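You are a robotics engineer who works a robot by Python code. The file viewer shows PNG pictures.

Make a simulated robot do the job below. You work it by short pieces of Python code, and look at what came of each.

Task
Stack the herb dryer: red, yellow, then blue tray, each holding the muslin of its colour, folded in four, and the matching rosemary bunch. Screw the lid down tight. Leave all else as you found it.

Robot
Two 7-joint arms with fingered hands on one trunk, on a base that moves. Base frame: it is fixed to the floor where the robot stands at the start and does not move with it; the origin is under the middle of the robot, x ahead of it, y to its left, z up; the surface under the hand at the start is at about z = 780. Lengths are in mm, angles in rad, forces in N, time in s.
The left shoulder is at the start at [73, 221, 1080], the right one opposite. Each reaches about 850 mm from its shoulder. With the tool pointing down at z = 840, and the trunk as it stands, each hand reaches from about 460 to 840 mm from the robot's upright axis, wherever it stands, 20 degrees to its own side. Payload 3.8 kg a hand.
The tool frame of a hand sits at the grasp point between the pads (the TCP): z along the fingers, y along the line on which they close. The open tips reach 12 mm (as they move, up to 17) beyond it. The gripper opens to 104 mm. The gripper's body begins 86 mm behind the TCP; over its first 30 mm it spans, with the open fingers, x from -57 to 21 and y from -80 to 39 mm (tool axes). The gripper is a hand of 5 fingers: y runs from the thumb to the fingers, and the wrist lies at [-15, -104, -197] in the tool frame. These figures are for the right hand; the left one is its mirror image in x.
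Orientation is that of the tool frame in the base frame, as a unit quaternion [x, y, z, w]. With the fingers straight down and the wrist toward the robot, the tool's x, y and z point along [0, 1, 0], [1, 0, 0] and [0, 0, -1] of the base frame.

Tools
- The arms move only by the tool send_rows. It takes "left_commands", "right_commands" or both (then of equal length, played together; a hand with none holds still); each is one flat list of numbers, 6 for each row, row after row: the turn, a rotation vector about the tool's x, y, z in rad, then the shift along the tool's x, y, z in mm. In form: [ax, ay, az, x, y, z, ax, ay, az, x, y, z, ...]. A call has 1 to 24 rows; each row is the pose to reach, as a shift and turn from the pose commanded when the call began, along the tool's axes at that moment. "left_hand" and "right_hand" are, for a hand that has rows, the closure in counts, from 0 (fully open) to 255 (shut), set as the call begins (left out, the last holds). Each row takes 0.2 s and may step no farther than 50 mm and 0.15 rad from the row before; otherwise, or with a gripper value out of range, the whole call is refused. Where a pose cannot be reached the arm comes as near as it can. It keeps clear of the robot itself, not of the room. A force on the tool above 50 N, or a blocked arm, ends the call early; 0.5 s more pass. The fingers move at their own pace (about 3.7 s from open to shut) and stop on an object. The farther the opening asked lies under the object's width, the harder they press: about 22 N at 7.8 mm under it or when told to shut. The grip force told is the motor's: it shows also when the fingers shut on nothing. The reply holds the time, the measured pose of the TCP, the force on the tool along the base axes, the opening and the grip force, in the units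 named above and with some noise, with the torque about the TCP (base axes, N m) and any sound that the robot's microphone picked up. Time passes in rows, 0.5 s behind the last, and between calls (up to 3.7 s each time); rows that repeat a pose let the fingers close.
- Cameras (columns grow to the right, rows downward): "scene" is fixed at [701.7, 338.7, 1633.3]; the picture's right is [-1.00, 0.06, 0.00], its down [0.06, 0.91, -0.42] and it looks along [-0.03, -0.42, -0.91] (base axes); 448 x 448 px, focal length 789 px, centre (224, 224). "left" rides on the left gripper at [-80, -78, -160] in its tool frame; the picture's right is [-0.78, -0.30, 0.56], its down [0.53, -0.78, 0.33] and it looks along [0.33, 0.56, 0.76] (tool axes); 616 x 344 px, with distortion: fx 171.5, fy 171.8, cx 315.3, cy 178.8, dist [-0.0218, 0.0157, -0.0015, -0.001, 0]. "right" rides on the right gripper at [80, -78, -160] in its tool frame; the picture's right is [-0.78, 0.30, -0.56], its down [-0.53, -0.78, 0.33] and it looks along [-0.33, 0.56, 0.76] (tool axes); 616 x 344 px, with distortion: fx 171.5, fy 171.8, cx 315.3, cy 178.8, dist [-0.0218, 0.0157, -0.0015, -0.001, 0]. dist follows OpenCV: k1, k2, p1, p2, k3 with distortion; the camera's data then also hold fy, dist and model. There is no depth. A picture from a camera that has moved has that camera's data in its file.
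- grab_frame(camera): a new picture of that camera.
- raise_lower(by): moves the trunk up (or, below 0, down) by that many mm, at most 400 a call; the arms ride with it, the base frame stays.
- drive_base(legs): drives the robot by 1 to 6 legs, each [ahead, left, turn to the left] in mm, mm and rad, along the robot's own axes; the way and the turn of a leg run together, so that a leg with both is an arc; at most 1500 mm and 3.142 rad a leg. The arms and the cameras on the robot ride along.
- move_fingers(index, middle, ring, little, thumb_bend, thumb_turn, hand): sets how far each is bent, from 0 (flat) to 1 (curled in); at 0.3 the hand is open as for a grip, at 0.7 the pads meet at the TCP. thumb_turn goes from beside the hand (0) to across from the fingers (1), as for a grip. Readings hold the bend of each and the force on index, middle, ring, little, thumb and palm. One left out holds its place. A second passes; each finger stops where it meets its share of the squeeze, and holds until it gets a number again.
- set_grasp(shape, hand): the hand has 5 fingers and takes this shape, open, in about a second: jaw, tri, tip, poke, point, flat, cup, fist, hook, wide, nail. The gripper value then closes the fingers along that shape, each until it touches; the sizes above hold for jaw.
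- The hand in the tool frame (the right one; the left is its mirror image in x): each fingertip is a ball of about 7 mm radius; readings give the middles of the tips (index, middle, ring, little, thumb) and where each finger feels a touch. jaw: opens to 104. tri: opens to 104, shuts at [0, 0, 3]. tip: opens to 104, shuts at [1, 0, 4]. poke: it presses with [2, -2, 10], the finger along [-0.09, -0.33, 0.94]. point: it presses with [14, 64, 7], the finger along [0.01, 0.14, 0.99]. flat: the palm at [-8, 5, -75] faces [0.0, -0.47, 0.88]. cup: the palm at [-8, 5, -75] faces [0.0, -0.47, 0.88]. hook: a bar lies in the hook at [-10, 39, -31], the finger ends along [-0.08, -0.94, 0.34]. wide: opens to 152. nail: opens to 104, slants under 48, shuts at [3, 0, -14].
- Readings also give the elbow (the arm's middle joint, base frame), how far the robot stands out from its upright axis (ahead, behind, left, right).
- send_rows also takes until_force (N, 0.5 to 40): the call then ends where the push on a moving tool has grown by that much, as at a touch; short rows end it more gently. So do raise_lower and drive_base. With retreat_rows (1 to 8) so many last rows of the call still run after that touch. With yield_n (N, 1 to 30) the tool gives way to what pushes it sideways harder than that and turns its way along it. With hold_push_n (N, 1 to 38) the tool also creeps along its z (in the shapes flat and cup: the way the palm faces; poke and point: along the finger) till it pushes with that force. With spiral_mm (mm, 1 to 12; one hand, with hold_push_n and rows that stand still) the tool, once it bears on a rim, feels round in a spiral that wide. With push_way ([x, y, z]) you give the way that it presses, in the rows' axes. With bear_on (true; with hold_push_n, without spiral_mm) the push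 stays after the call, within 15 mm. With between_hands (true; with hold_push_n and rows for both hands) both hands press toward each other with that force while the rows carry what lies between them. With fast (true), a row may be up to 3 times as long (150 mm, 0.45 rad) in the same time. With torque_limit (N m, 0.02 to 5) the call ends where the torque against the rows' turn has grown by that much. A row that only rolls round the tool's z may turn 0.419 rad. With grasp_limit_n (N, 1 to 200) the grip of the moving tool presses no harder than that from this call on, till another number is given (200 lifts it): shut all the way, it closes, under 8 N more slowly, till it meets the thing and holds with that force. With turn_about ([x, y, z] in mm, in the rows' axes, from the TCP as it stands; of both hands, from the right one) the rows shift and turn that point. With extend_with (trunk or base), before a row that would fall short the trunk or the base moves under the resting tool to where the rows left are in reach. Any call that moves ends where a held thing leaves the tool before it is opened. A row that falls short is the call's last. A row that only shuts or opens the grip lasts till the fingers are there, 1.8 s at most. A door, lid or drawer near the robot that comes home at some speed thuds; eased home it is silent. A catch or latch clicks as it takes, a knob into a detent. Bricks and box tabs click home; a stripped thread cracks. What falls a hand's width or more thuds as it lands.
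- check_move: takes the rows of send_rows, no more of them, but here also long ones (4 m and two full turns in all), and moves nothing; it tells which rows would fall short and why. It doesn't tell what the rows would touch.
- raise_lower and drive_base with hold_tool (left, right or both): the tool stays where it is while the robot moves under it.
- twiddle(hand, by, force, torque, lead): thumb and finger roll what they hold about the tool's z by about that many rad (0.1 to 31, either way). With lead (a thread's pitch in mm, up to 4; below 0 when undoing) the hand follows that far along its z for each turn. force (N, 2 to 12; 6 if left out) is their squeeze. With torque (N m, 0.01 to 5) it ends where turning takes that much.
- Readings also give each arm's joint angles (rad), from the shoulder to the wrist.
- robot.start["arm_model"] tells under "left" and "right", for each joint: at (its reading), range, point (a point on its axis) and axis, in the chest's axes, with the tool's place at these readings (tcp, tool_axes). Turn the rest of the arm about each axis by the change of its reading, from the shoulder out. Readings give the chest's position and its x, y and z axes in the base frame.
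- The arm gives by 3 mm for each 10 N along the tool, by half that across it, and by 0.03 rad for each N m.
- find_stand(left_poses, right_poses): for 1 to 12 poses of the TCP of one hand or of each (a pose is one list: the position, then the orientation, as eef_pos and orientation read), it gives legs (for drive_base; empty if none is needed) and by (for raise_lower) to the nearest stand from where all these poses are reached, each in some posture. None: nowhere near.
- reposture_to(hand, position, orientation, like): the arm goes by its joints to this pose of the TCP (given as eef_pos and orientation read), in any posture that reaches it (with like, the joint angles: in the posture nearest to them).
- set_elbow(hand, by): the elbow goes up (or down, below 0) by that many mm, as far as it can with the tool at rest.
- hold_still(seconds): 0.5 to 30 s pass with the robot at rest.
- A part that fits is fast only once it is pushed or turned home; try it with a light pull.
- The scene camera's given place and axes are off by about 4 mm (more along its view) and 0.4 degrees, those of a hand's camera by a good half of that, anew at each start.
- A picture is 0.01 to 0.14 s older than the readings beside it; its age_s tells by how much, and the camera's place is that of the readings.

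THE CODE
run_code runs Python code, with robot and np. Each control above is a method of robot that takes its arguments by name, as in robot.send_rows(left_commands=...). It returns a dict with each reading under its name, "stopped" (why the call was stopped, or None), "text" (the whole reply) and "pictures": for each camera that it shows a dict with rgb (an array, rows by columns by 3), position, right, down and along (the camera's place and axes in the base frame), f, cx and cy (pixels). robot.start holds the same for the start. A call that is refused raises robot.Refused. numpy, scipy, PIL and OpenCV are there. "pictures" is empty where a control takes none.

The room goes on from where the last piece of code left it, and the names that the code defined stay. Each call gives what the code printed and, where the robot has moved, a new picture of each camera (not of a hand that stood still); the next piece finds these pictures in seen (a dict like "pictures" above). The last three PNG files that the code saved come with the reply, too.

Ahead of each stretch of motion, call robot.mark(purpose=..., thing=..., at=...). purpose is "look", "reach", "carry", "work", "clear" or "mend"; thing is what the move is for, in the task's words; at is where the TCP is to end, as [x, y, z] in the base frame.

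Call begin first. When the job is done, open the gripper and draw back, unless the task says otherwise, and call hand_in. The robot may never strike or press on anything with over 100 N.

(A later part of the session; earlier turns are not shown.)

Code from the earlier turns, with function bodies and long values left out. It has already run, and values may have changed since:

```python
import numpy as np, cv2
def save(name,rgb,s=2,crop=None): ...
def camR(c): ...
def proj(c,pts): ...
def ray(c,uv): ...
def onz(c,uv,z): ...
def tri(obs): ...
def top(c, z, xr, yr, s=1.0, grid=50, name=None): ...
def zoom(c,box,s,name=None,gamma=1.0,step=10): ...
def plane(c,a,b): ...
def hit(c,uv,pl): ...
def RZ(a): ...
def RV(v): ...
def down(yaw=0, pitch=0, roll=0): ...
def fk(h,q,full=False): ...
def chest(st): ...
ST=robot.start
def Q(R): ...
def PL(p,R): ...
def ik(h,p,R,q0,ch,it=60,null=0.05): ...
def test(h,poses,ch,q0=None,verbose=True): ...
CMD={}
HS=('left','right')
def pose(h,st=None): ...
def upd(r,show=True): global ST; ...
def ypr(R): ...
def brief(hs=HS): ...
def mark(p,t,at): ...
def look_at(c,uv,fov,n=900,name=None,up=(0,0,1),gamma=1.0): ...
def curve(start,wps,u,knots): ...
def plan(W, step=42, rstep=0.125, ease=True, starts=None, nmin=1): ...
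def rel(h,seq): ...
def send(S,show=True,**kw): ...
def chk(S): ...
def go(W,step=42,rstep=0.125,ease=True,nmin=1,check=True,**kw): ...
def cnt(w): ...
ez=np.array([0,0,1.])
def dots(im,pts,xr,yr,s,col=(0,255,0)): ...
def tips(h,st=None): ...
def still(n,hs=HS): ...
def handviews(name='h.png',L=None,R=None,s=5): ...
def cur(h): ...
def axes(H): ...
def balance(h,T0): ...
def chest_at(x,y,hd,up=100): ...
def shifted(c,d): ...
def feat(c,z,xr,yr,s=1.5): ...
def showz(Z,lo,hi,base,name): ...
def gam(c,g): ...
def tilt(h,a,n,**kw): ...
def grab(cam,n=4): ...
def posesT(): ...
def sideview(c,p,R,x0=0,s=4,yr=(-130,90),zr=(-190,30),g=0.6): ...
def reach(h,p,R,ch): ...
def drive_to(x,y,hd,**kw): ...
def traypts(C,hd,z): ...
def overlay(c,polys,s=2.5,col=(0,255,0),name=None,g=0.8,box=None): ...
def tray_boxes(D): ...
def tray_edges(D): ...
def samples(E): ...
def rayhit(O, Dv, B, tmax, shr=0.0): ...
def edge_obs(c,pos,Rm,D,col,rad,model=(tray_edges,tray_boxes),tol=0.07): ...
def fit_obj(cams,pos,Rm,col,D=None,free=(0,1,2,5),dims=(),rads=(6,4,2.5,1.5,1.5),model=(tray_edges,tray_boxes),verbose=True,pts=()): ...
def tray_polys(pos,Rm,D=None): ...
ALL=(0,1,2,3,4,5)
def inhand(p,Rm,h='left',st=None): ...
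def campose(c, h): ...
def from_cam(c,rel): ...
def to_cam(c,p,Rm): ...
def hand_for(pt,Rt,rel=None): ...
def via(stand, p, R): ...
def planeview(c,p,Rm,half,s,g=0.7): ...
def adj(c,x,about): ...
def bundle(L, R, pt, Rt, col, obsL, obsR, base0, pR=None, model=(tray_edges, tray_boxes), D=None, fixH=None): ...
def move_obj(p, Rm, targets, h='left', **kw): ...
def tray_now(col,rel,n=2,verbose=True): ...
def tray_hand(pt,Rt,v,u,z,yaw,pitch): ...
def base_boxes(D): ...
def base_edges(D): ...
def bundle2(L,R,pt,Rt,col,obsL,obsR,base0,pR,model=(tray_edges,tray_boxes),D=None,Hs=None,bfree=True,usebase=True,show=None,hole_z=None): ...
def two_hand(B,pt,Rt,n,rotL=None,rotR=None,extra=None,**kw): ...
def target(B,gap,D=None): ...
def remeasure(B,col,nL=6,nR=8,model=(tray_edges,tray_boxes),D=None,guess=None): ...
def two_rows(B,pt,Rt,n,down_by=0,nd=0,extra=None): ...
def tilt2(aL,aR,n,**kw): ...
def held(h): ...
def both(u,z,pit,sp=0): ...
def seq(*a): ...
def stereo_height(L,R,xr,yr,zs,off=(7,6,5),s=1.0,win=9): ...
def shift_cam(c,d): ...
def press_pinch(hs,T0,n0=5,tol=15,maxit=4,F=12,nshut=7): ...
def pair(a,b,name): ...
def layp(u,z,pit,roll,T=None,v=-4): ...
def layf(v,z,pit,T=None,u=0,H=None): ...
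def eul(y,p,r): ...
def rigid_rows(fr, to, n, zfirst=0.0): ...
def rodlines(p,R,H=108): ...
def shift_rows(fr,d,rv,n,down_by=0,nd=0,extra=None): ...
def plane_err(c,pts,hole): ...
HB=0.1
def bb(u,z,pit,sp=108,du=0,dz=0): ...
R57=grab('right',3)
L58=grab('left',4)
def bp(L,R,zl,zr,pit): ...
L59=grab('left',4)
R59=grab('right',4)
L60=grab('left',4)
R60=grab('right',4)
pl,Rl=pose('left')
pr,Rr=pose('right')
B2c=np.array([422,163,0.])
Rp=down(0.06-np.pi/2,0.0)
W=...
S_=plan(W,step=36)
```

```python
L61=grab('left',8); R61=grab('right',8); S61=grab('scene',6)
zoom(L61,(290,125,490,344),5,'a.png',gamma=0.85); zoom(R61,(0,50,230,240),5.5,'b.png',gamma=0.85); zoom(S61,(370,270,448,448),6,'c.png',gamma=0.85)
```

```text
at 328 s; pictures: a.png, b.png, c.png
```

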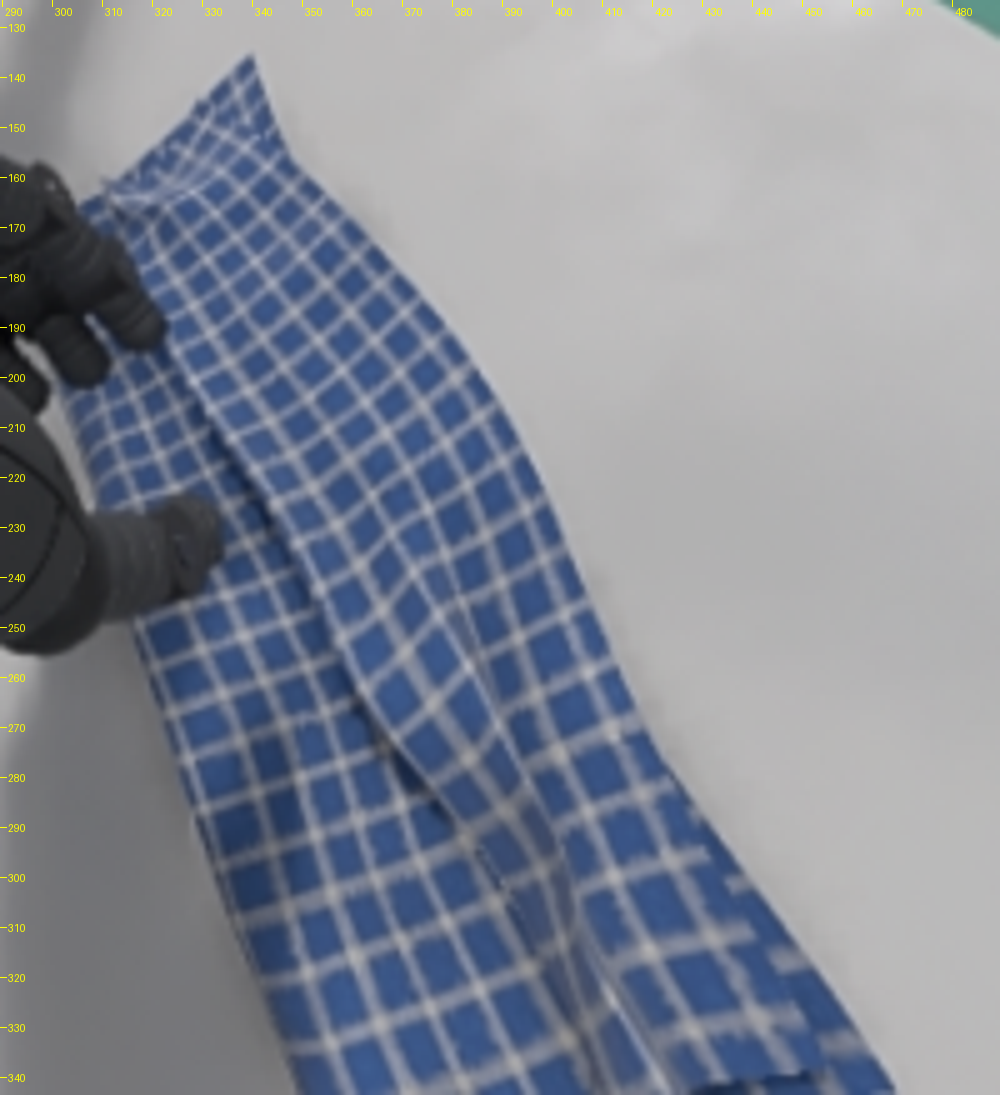

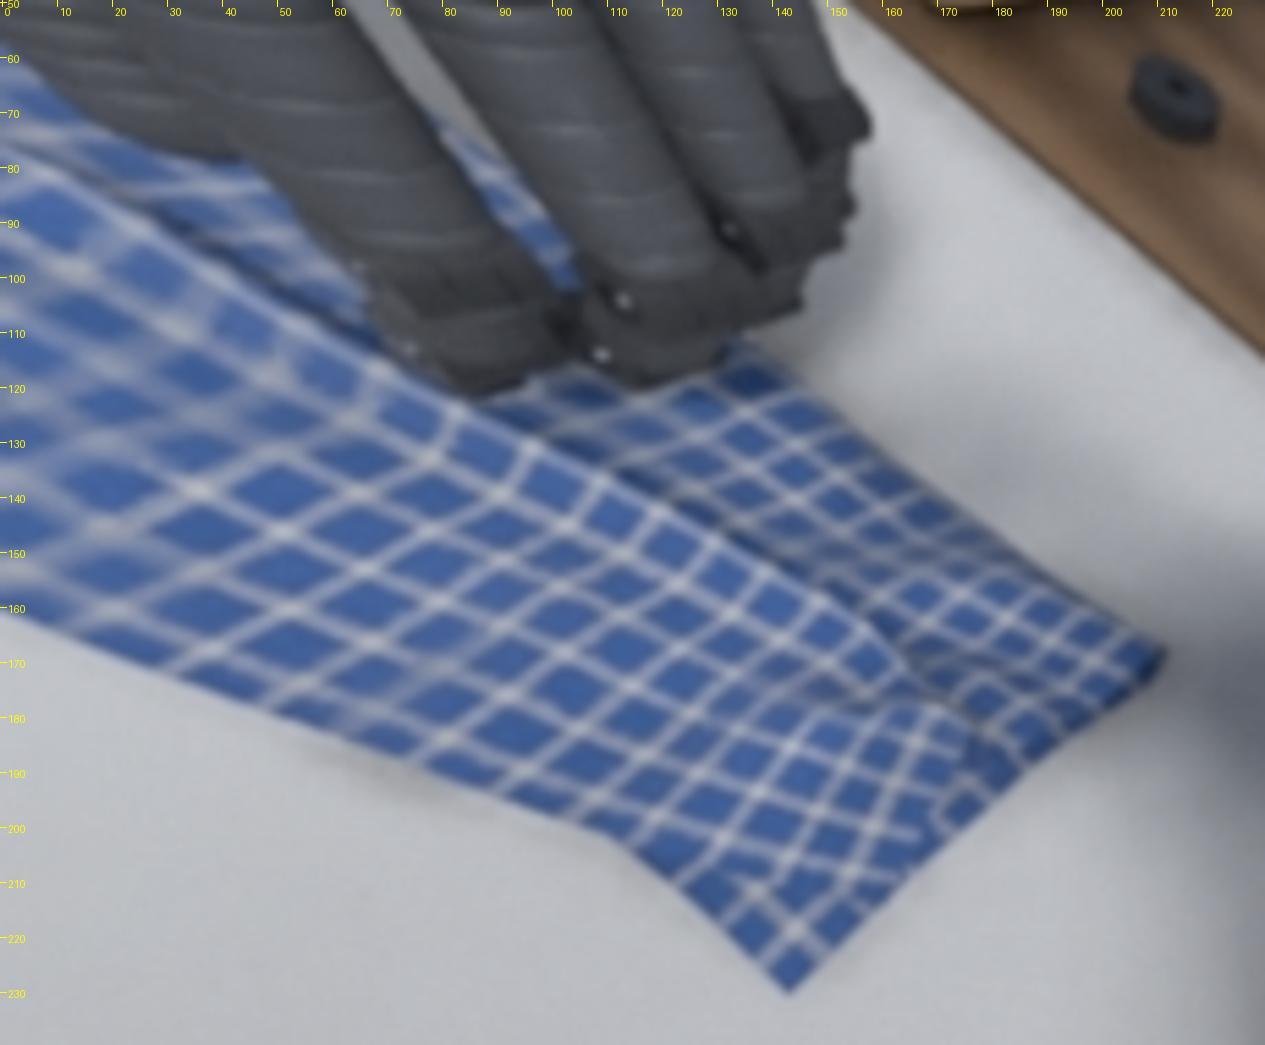

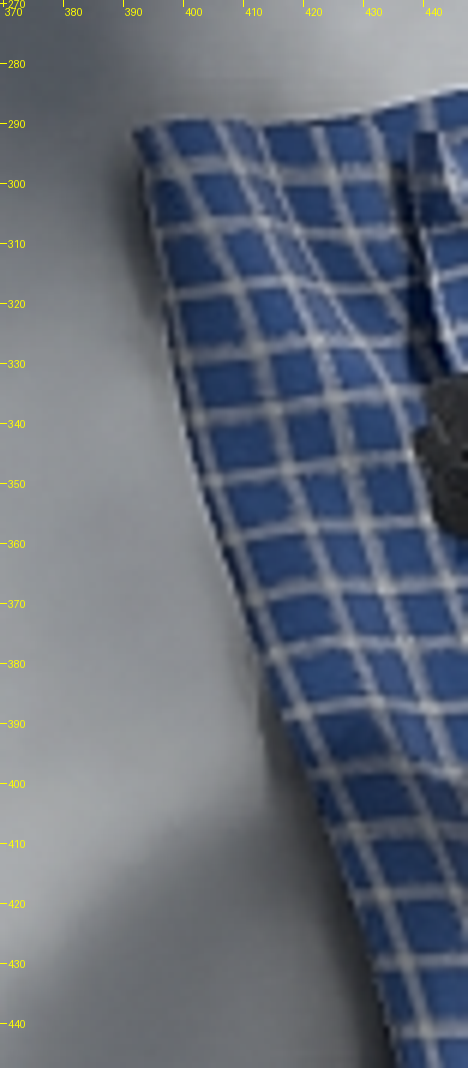

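```python
aR=(np.array([389,163,801.]),down(0.4,0.3)); sL=(np.array([449,163,796.]),down(0.08-np.pi/2,0.003))
pl,Rl=pose('left')
W={'left':[(np.array([446,163,850.]),sL[1]),(np.array([449,163,830.]),sL[1]),sL],
   'right':[(np.array([400,20,900.]),down(0.35,0.25)),(np.array([378,135,838.]),aR[1]),aR]}
mark('mend','blue muslin',sL[0])
r=go(W,step=32,right_hand=255,grasp_limit_n=200)
if r is not None and r['stopped'] is None:
    r=send(still(5,('right',)),hold_push_n=8,bear_on=True)
    r=send(still(4,('left',)),hold_push_n=2)
    if ST['left_wrist_force'][2]<1.5: r=send(still(3,('left',)),hold_push_n=2)
    pl,Rl=pose('left'); dL=np.array([0.997,0.08,0])*28
    r=send({'left':[(pl+dL*t,Rl) for t in (0.1,0.28,0.48,0.68,0.87,1.0)]},hold_push_n=2); brief()
L62=grab('left',4); R62=grab('right',4)
pair(top(L62,783,(280,560),(-20,340),2.1,grid=50),top(R62,788,(280,560),(-20,340),2.1,grid=50),'a.png')
```

```text
check: every row is in reach
t 331.2 stopped: None base [-112.7, 35.8, 0.087]
  l [448.9 163.4 796.3] [-1.485  0.002  0.002] F [-0.4, 0.5, 0.8] T [-0.01, -0.06, 0.03] w 33.0 g 0.1 [0.0, 0.1, 0.0, 0.1, 0.0, 0.0] el [157.0, 372.0, 1091.0]
  r [391.  163.5 799.9] [ 0.398  0.298 -0.005] F [-0.1, 0.0, 0.1] T [0.02, 0.0, 0.0] w 0.0 g 21.7 [0.1, 0.0, 0.1, 0.0, 0.0, 0.0] el [120.0, -212.8, 956.0]
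  >> left joints allow a turn about the tool's z of: [0.349, -0.698]
  >> right joints allow a turn about the tool's z of: [1.047, -2.793]
t 332.6 stopped: None base [-112.7, 35.8, 0.087]
  r [393.6 164.9 795.2] [ 0.395  0.305 -0.005] F [-0.5, -1.1, 8.1] T [-0.08, -0.05, -0.03] w 0.0 g 22.0 [0.0, 0.0, 0.0, 0.1, 0.0, 0.0] el [118.9, -210.0, 955.2]
  >> right joints allow a turn about the tool's z of: [1.047, -1.047]
t 333.9 stopped: None base [-112.7, 35.8, 0.087]
  l [448.5 162.5 794.1] [-1.485  0.002  0.004] F [-0.4, 0.5, 0.7] T [-0.01, -0.06, 0.03] w 33.0 g 0.2 [0.1, 0.1, 0.1, 0.0, 0.1, 0.1] el [156.9, 371.0, 1090.0]
  >> left joints allow a turn about the tool's z of: [0.349, -0.698]
t 335.0 stopped: None base [-112.7, 35.9, 0.087]
  l [448.8 163.6 793. ] [-1.485  0.002  0.004] F [-0.6, 0.5, 0.5] T [-0.03, -0.09, 0.05] w 33.0 g 0.0 [0.0, 0.0, 0.0, 0.1, 0.0, 0.1] el [157.0, 370.1, 1088.9]
  >> left joints allow a turn about the tool's z of: [0.349, -0.698]
t 336.9 stopped: None base [-112.7, 35.9, 0.087]
  l [476.3 165.8 791.3] [-1.485  0.002  0.004] F [-0.2, 0.5, 0.7] T [-0.02, -0.04, 0.01] w 35.5 g 0.0 [0.0, 0.1, 0.0, 0.1, 0.0, 0.0] el [173.0, 325.0, 1089.0]
  >> left joints allow a turn about the tool's z of: [0.0, -0.698]
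t 336.9 stopped: None base [-112.7, 35.9, 0.087]
  l [476.3 165.8 791.3] [-1.485  0.002  0.004] F [-0.2, 0.5, 0.7] T [-0.02, -0.04, 0.01] w 35.5 g 0.0 [0.0, 0.1, 0.0, 0.1, 0.0, 0.0] el [173.0, 325.0, 1089.0]
  r [393.7 165.6 795.1] [ 0.398  0.305 -0.005] F [-0.1, -0.9, 8.3] T [-0.06, -0.06, 0.0] w 0.0 g 22.7 [0.0, 0.1, 0.1, 0.0, 0.1, 0.0] el [118.9, -210.0, 955.2]
  >> left joints allow a turn about the tool's z of: [0.0, -0.698]
at 339 s; pictures: scene, right, left, a.png
```

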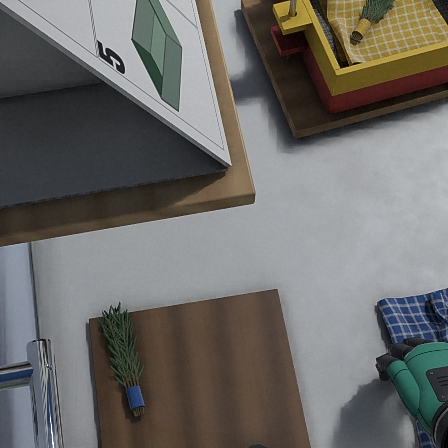

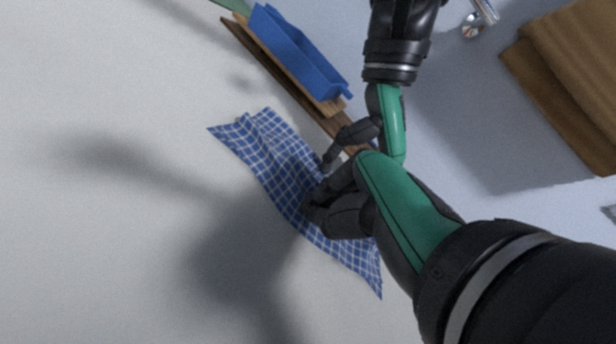

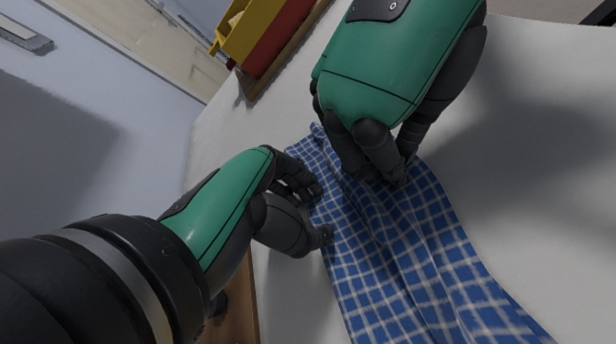

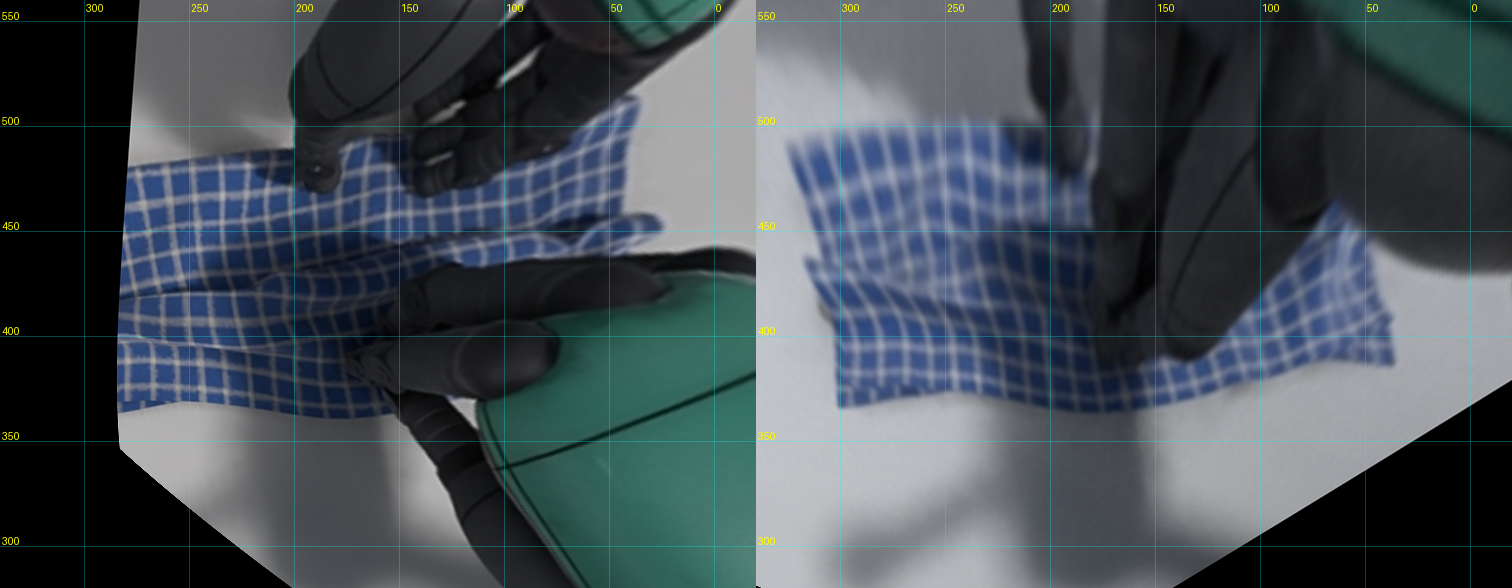

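```python
pl,Rl=pose('left'); pr,Rr=pose('right')
B2c=np.array([417,165,797.]); Rp=down(0.1-np.pi/2,0.003)
W={'left':[(pl+ez*16,Rl),(np.array([450,165,822.]),Rp),(np.array([422,165,815.]),Rp),(B2c,Rp)],
   'right':[(pr+[-12,-8,32],Rr),(np.array([385,70,880.]),down(0.35,0.25)),(np.array([430,-30,915.]),down(0.25,0.2)),(np.array([470,-70,925.]),down(0.15,0.15))]}
mark('reach','blue muslin',B2c)
r=go(W,step=36,right_hand=cnt(32))
T0={'left':np.array(ST['left_torque'])}
if press_pinch(('left',),T0,n0=6,nshut=8):
    pl,Rl=pose('left'); mark('carry','blue muslin',pl+ez*45)
    r=send({'left':[(pl+ez*d,Rl) for d in (5,14,28,48)]}); print(held('left'),ST['left_fingertips'])
L63=grab('left',3); R63=grab('right',3)
pair(zoom(R63,(0,0,260,240),3.2),zoom(L63,(260,120,480,344),3.4),'a.png')
```

```text
check: every row is in reach
t 341.9 stopped: None base [-112.7, 35.9, 0.087]
  l [417.7 165.6 796.2] [-1.475 -0.    -0.006] F [-0.2, 0.6, 0.6] T [-0.05, -0.04, 0.01] w 34.4 g 0.0 [0.1, 0.0, 0.0, 0.0, 0.1, 0.1] el [138.9, 405.9, 1091.1]
  r [470.3 -71.  919.6] [0.149 0.146 0.002] F [-0.2, 0.2, 0.3] T [-0.03, -0.01, -0.04] w 29.7 g 0.1 [0.1, 0.1, 0.0, 0.0, 0.1, 0.0] el [127.8, -345.2, 1026.1]
  >> left joints allow a turn about the tool's z of: [0.698, -0.524]
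  >> right joints allow a turn about the tool's z of: [1.222, -3.491]
bal {'left': 20.4} Fz {'left': 11.4} pitch {'left': 0.008} z {'left': np.float64(790.0)}
bal {'left': -2.7} Fz {'left': 11.2} pitch {'left': 0.01} z {'left': np.float64(790.2)}
t 347.9 stopped: None base [-112.7, 35.9, 0.087]
  l [418.7 164.6 790.4] [-1.477  0.01   0.002] F [-1.5, 2.8, 11.7] T [0.0, -0.06, 0.01] w 0.0 g 22.2 [0.0, 0.1, 0.0, 0.0, 0.0, 0.0] el [139.1, 403.0, 1086.1]
  >> left joints allow a turn about the tool's z of: [0.698, -0.524]
t 349.1 stopped: None base [-112.7, 35.8, 0.087]
  l [417.8 164.8 832.1] [-1.479  0.008 -0.002] F [-0.3, 0.5, 0.6] T [-0.01, -0.04, 0.0] w 0.0 g 21.9 [0.1, 0.0, 0.1, 0.1, 0.0, 0.0] el [137.1, 416.9, 1103.1]
  >> left joints allow a turn about the tool's z of: [0.873, -3.84]
True [[-5.0, 4.0, 4.5], [12.0, 1.3, 4.9], [27.7, 0.5, 0.4], [43.7, 2.1, -12.1], [0.3, -9.6, 4.2]]
at 349 s; pictures: scene, right, left, a.png
```

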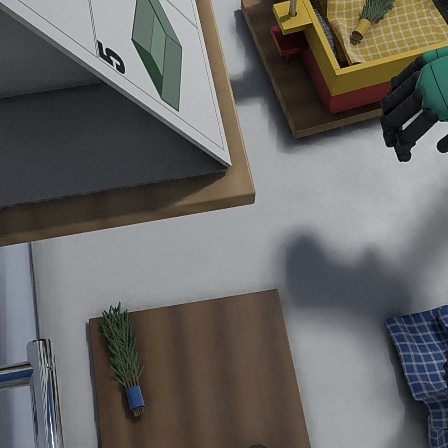

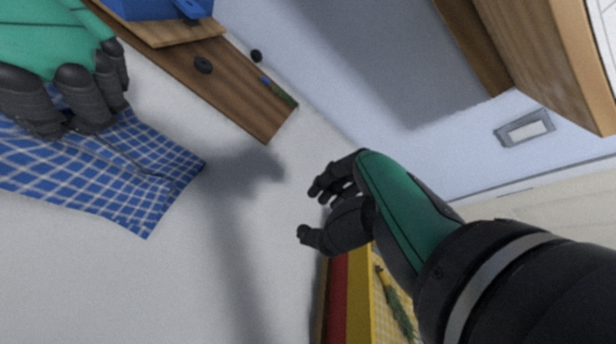

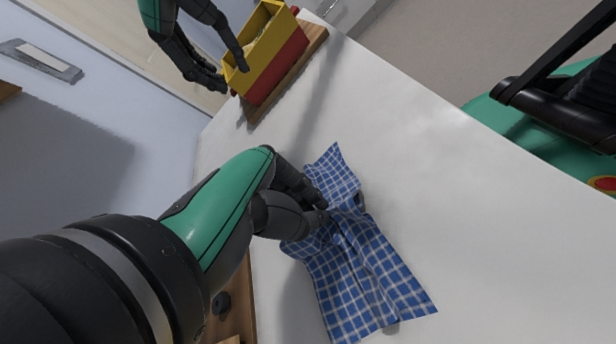

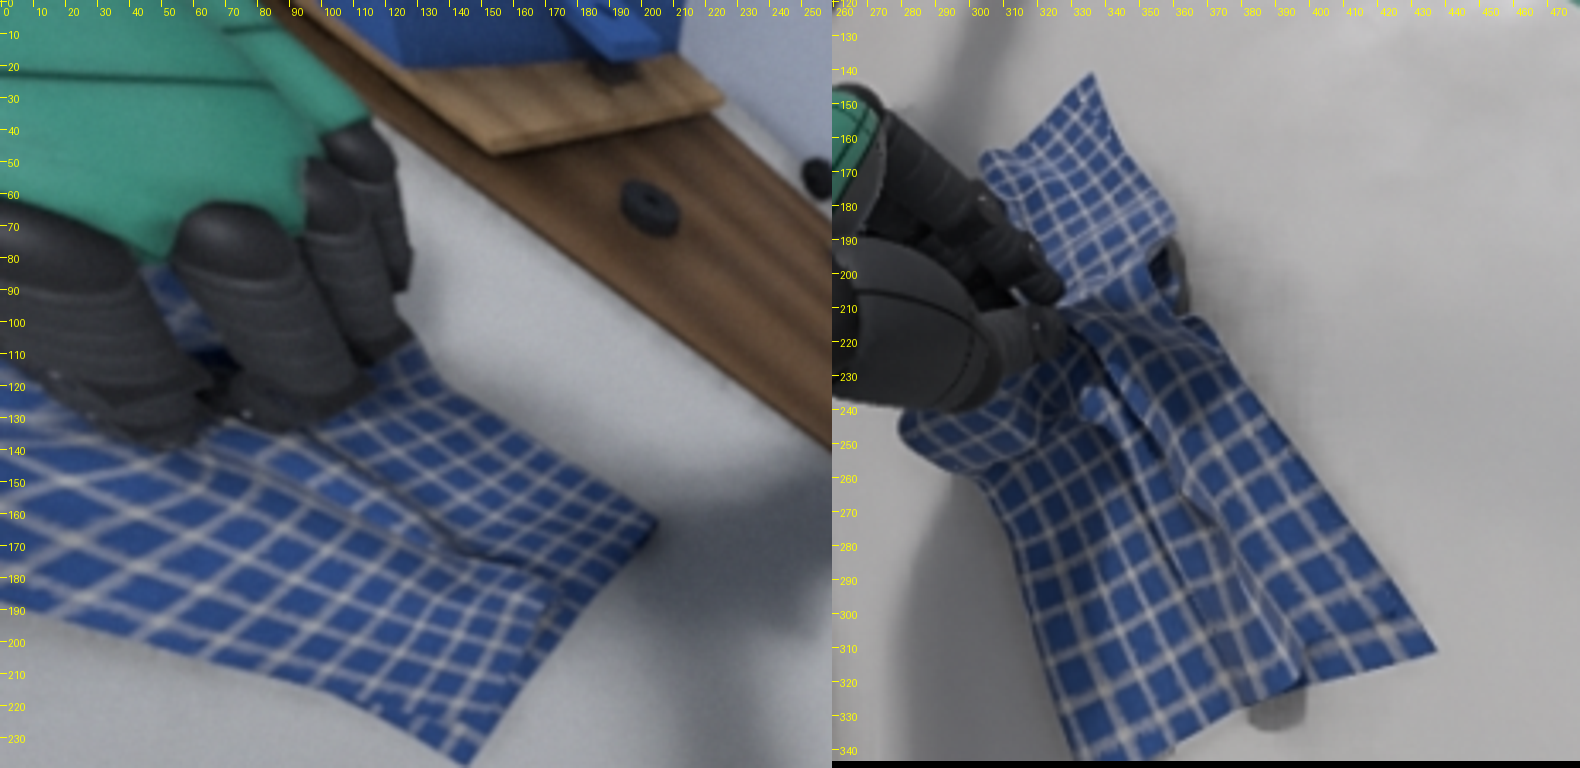

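```python
TB=np.array([686,404,855.]); HTB=0.1
try:
    tb,TBm,_=fit_obj([L58],TB,RZ(0.1),'blue',free=ALL,rads=(8,6,4,2.5,1.5,1.5))
    tb2,TBm2,_=fit_obj([R57],TB+[7,4,6],RZ(0.1),'blue',free=(0,1,2,5),rads=(8,6,4,2.5,1.5,1.5))
except Exception as e: print(e)
LF=[layf(v,z,p,T=TB,H=HTB) for v,z,p in[(-175,105,0.05),(-100,82,0.05),(-40,58,0.08),(15,28,0.1),(55,-8,0.1)]]
gl=tray_hand(TB,RZ(HTB),-95,-3,-18,0,0.4)
bpk=[(np.array([790,148,850.]),down(0.15,0.1)),(np.array([790,148,803.]),down(0.15,0.01))]
bpl=[(TB+[-15,40,60],down(0.8,0.2)),(TB+[-13,41,-12],down(0.95,0.2))]
gr=(np.array([688,263,871.]),down(1.19,0.27))
for up in (100,50,20,0):
  for st_ in [(22,262,0.13),(24,250,0.18)]:
    ch=chest_at(*st_,up)
    o=[(float(round(test(h,ps,ch,verbose=False),2)),max(reach(h,*p,ch) for p in ps)) for h,ps in(('left',LF),('left',[LF[0],gl]),('right',bpk),('right',bpk[:1]+bpl),('right',bpk[:1]+[gr]))]
    print(up,st_,o)
```

```text
fit [669.2 382.8 880.2] ypr [ 0.2879 -0.3828  0.3134] n [26] mad 0.01 {}
fit [682.7 404.1 868. ] ypr [0.1042 0.     0.    ] n [168] mad 0.23 {}
100 (22, 262, 0.13) [(0.46, 611), (0.49, 453), (-0.14, 633), (0.34, 609), (0.62, 606)]
100 (24, 250, 0.18) [(0.35, 619), (0.52, 458), (0.29, 622), (0.39, 602), (0.76, 595)]
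50 (22, 262, 0.13) [(0.42, 583), (0.42, 415), (0.68, 602), (0.44, 580), (0.79, 578)]
50 (24, 250, 0.18) [(0.45, 591), (0.45, 420), (0.78, 591), (0.49, 573), (0.86, 566)]
20 (22, 262, 0.13) [(0.4, 568), (0.4, 394), (0.76, 585), (0.47, 564), (0.84, 563)]
20 (24, 250, 0.18) [(0.42, 576), (0.42, 400), (0.84, 574), (0.52, 557), (0.89, 551)]
0 (22, 262, 0.13) [(0.39, 559), (0.39, 382), (0.8, 575), (0.48, 555), (0.86, 553)]
0 (24, 250, 0.18) [(0.41, 567), (0.41, 388), (0.83, 563), (0.53, 548), (0.83, 542)]
at 349 s; pictures: none, as the robot has not moved
```

```python
SS=(24,258,0.15)
pl,Rl=pose('left'); pr,Rr=pose('right')
t0=via(SS,*layf(-180,160,0.05,T=TB,H=HTB)); tr=via(SS,np.array([660,135,965.]),down(0.1,0.15))
print(t0[0].round(),tr[0].round())
mark('carry','blue muslin',layf(55,-8,0.1,T=TB,H=HTB)[0])
W={'left':[(pl+ez*90,Rl),(np.r_[0.7*pl[:2]+0.3*t0[0][:2],995],down(-1.0,0.02)),t0],'right':[(pr*0.7+tr[0]*0.3,down(0.12,0.15)),(pr*0.4+tr[0]*0.6,down(0.08,0.15)),tr]}
r=go(W,step=28,rstep=0.115)
print(held('left'))
if r is not None and held('left'):
    r=drive_to(*SS)
    r=robot.raise_lower(by=-60); upd(r); CMD.clear()
    print(held('left'))
L64=grab('left',5); R64=grab('right',5)
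tb,TBm,_=fit_obj([L64],np.array([680,402,858.]),RZ(0.104),'blue',free=(0,1,2,5),rads=(10,8,6,4,2.5,1.5,1.5))
tb2,TBm2,_=fit_obj([R64],tb+[7,4,6],TBm,'blue',free=(0,1,2,5),rads=(10,8,6,4,2.5,1.5,1.5))
pair(overlay(R64,tray_polys(tb2,TBm2),box=(0,0,330,260),s=2.4),overlay(L64,tray_polys(tb,TBm),box=(260,40,560,300),s=2.4),'a.png')
```

```text
[ 377.  133. 1015.] [ 514. -127.  965.]
check: every row is in reach
t 353.3 stopped: None base [-112.7, 35.8, 0.087]
  l [ 377.4  133.7 1014.7] [ 0.04   0.048 -0.004] F [-0.5, 0.4, 0.4] T [-0.05, -0.03, -0.05] w 0.0 g 22.1 [0.1, 0.0, 0.0, 0.1, 0.1, 0.0] el [129.9, 446.0, 1215.9]
  r [ 514.2 -126.9  964.9] [0.031 0.147 0.003] F [-0.2, 0.4, 0.2] T [-0.03, -0.02, -0.04] w 29.7 g 0.0 [0.0, 0.0, 0.0, 0.1, 0.0, 0.0] el [140.9, -350.1, 1047.9]
  >> left joints allow a turn about the tool's z of: [3.84, -2.269]
  >> right joints allow a turn about the tool's z of: [1.222, -2.269]
True
t 355.6 stopped: None base [22.5, 256.9, 0.154]
  l [ 505.2  386.1 1015.7] [ 0.099  0.05  -0.001] F [-0.7, 0.5, 0.6] T [-0.05, -0.01, -0.05] w 0.0 g 21.6 [0.1, 0.0, 0.0, 0.0, 0.0, 0.0] el [240.0, 684.1, 1217.1]
  r [657.6 133.8 965. ] [0.095 0.149 0.006] F [-0.3, -0.3, 0.2] T [0.04, -0.02, 0.0] w 29.7 g 0.1 [0.0, 0.0, 0.1, 0.0, 0.1, 0.0] el [299.8, -110.0, 1048.9]
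t 357.0 stopped: None base [22.6, 256.8, 0.156]
  l [506.3 388.  956.1] [ 0.102  0.051 -0.005] F [-0.5, 0.6, 0.0] T [-0.06, -0.05, -0.06] w 0.0 g 21.9 [0.0, 0.0, 0.0, 0.0, 0.1, 0.1] el [254.0, 665.0, 1023.1]
  r [659.2 135.5 906.1] [0.095 0.149 0.006] F [-0.2, 0.3, -0.1] T [-0.02, -0.04, -0.04] w 29.7 g 0.0 [0.1, 0.0, 0.0, 0.0, 0.0, 0.0] el [300.1, -76.9, 937.1]
True
fit [686.  403.4 852.4] ypr [0.1059 0.     0.    ] n [115] mad 0.09 {}
fit [691.5 404.7 862.1] ypr [0.1077 0.     0.    ] n [93] mad 0.25 {}
at 360 s; pictures: scene, right, left, a.png
```

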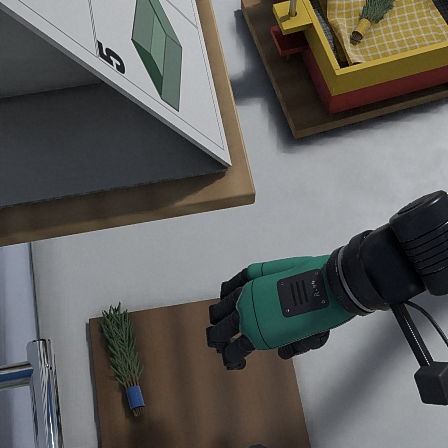

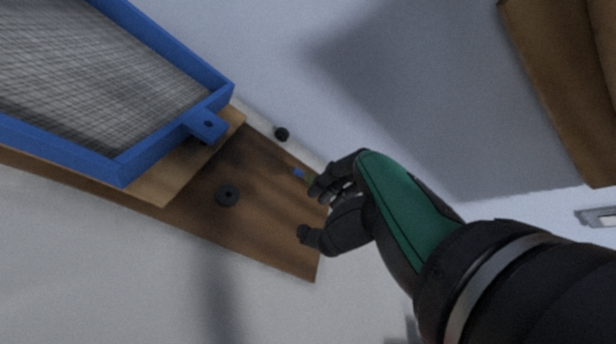

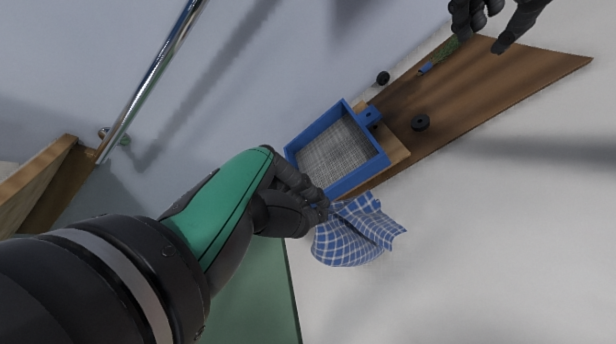

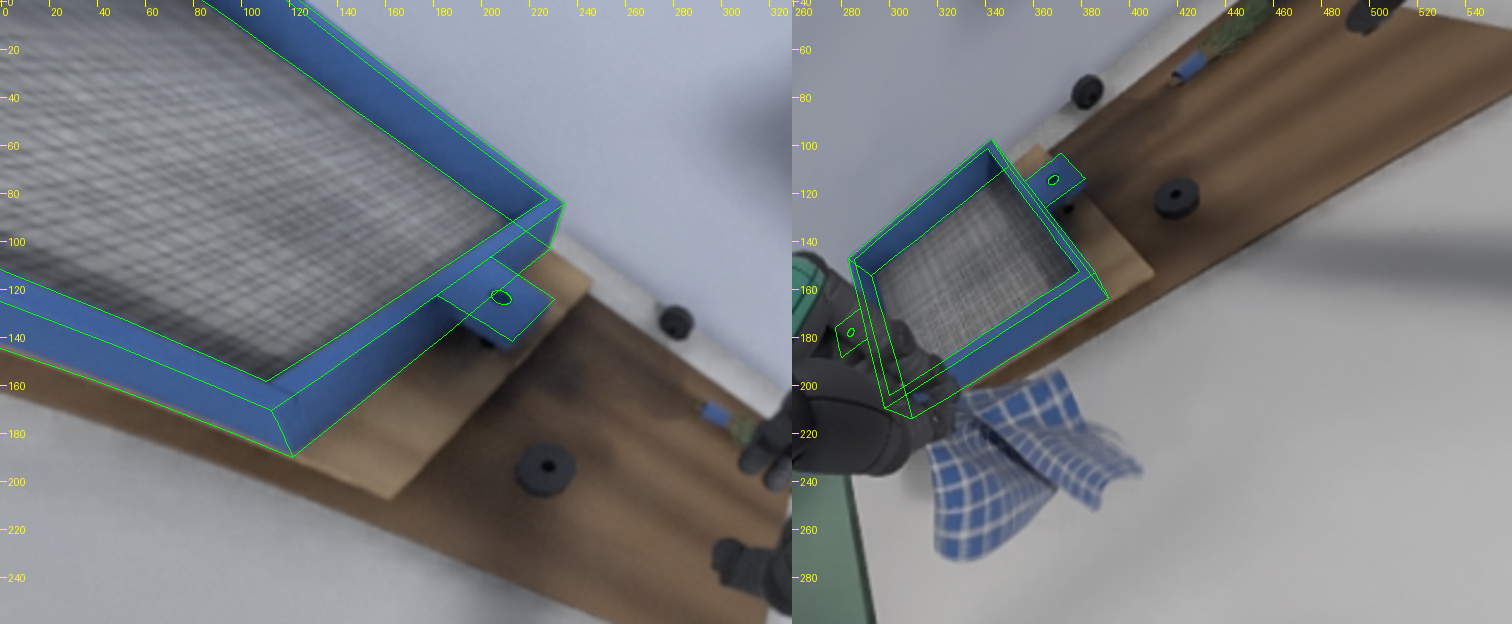

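```python
TB=np.array([686,403.4,854.]); HTB=0.106
LF=[layf(v,z,p,T=TB,H=HTB,u=-10) for v,z,p in[(-100,80,0.06),(-40,56,0.08),(15,28,0.1),(42,6,0.1),(55,-8,0.1)]]
mark('carry','blue muslin',LF[-1][0])
r=go({'left':LF},step=18)
print(held('left'))
L65=grab('left',5); R65=grab('right',5)
pair(zoom(R65,(0,0,260,200),3),zoom(L65,(260,100,520,344),3),'a.png')
```

```text
check: every row is in reach
t 363.7 stopped: None base [22.5, 256.8, 0.156]
  l [741.5 398.6 844.4] [0.101 0.099 0.001] F [-0.6, 0.5, 0.2] T [-0.07, -0.06, -0.05] w 0.0 g 22.4 [0.0, 0.1, 0.0, 0.0, 0.0, 0.1] el [318.1, 538.9, 1028.9]
  >> left joints allow a turn about the tool's z of: [0.873, -0.698]
True
at 365 s; pictures: scene, left, a.png
```

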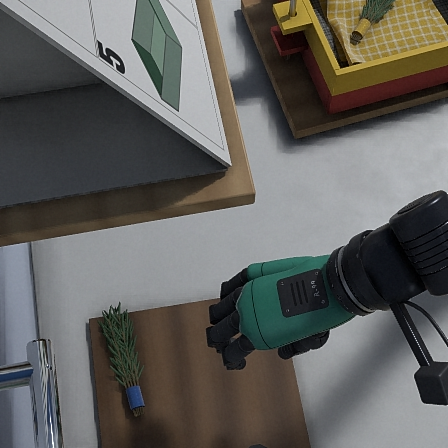

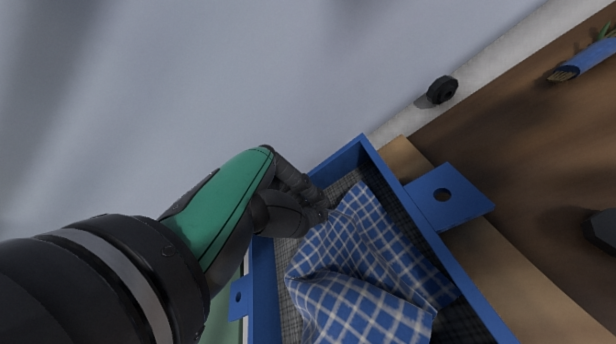

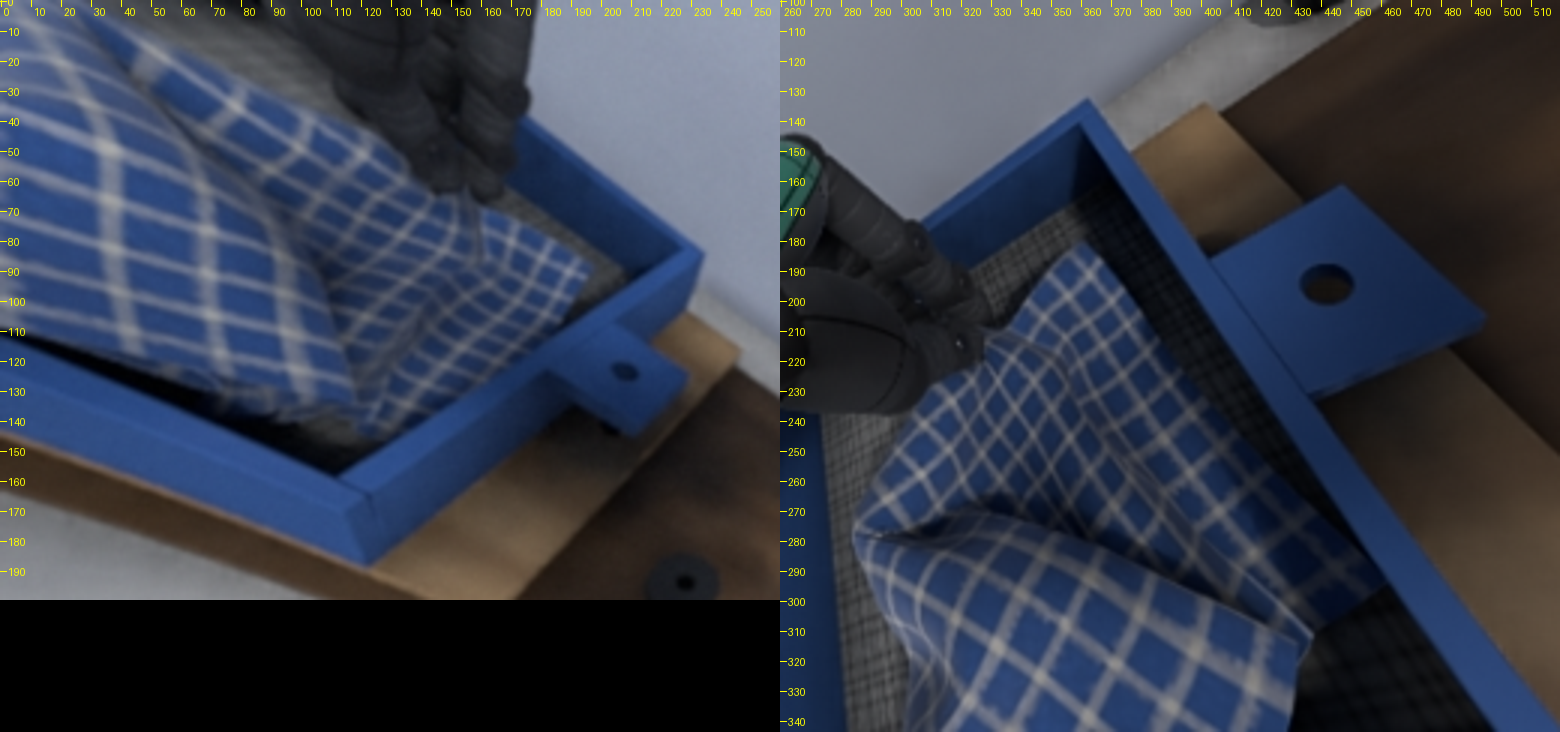

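```python
L65=grab('left',6); R65=grab('right',6)
zoom(R65,(0,0,260,200),5,'a.png',gamma=0.75); zoom(L65,(250,150,500,344),5.5,'b.png',gamma=0.7)
R65s=shift_cam(R65,tb-tb2)
print(L65['position'].round(),R65['position'].round())
for a,b in[((437,312),(118,135)),((285,277),(30,5)),((360,181),(196,88))]:
    p_,e_=tri([(L65,a),(R65s,b)]); print(p_,e_,(RZ(-HTB)@(p_-TB)).round())
```

```text
[656. 308. 996.] [ 550.  205. 1052.]
[637.8 331.2 828.8] [2.2 2.2] [-56. -67. -25.]
[683.6 436.  858.1] [3.4 3.4] [ 1. 33.  4.]
[757.2 346.6 830.8] [2.1 2.1] [ 65. -64. -23.]
at 365 s; pictures: a.png, b.png
```

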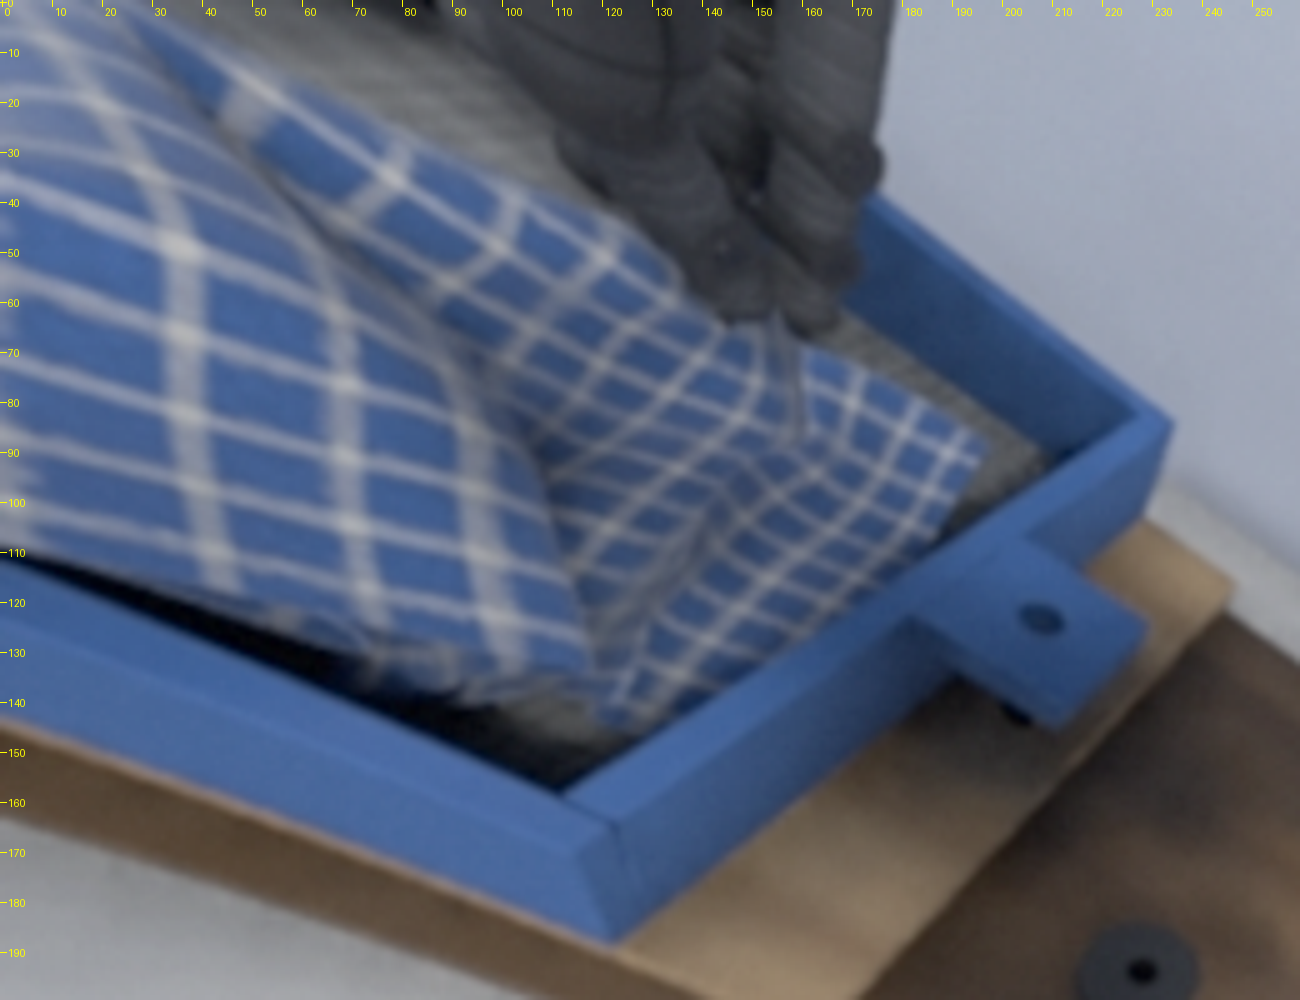

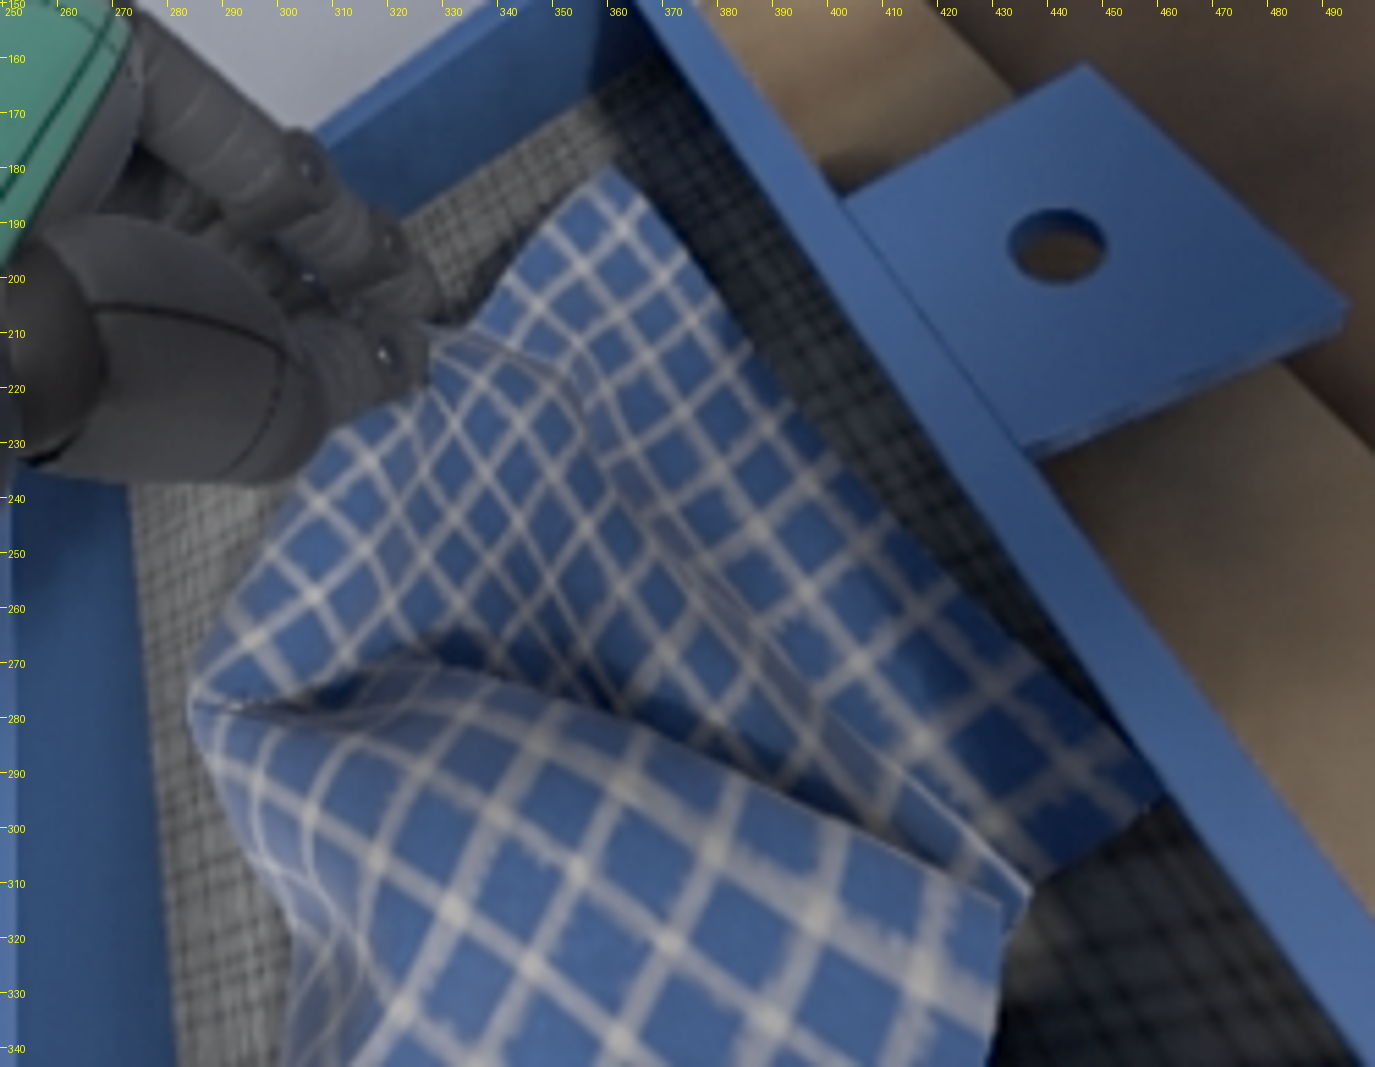

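```python
a_,b_=axes(HTB)
def tp(v,u,z,yaw,pit=0.1,roll=0): return (TB+a_*v+b_*u+ez*z,down(HTB+yaw,pit,roll))
mark('mend','blue muslin',tp(50,-16,6,-0.9)[0])
r=go({'left':[tp(52,-13,8,-0.3),tp(50,-16,8,-0.9)]},step=14,rstep=0.13)
print(held('left'))
L66=grab('left',5); R66=grab('right',5)
pair(zoom(R66,(0,0,260,200),3,gamma=0.8),zoom(L66,(240,100,500,344),3,gamma=0.8),'a.png')
```

```text
check: every row is in reach
t 366.7 stopped: None base [22.5, 256.8, 0.156]
  l [737.6 392.3 861.3] [-0.792  0.098  0.001] F [-0.4, 0.4, 0.8] T [0.02, 0.0, 0.02] w 0.0 g 21.8 [0.0, 0.0, 0.1, 0.1, 0.0, 0.0] el [332.9, 509.8, 1069.1]
  >> left joints allow a turn about the tool's z of: [0.0, -1.571]
True
at 368 s; pictures: scene, left, a.png
```

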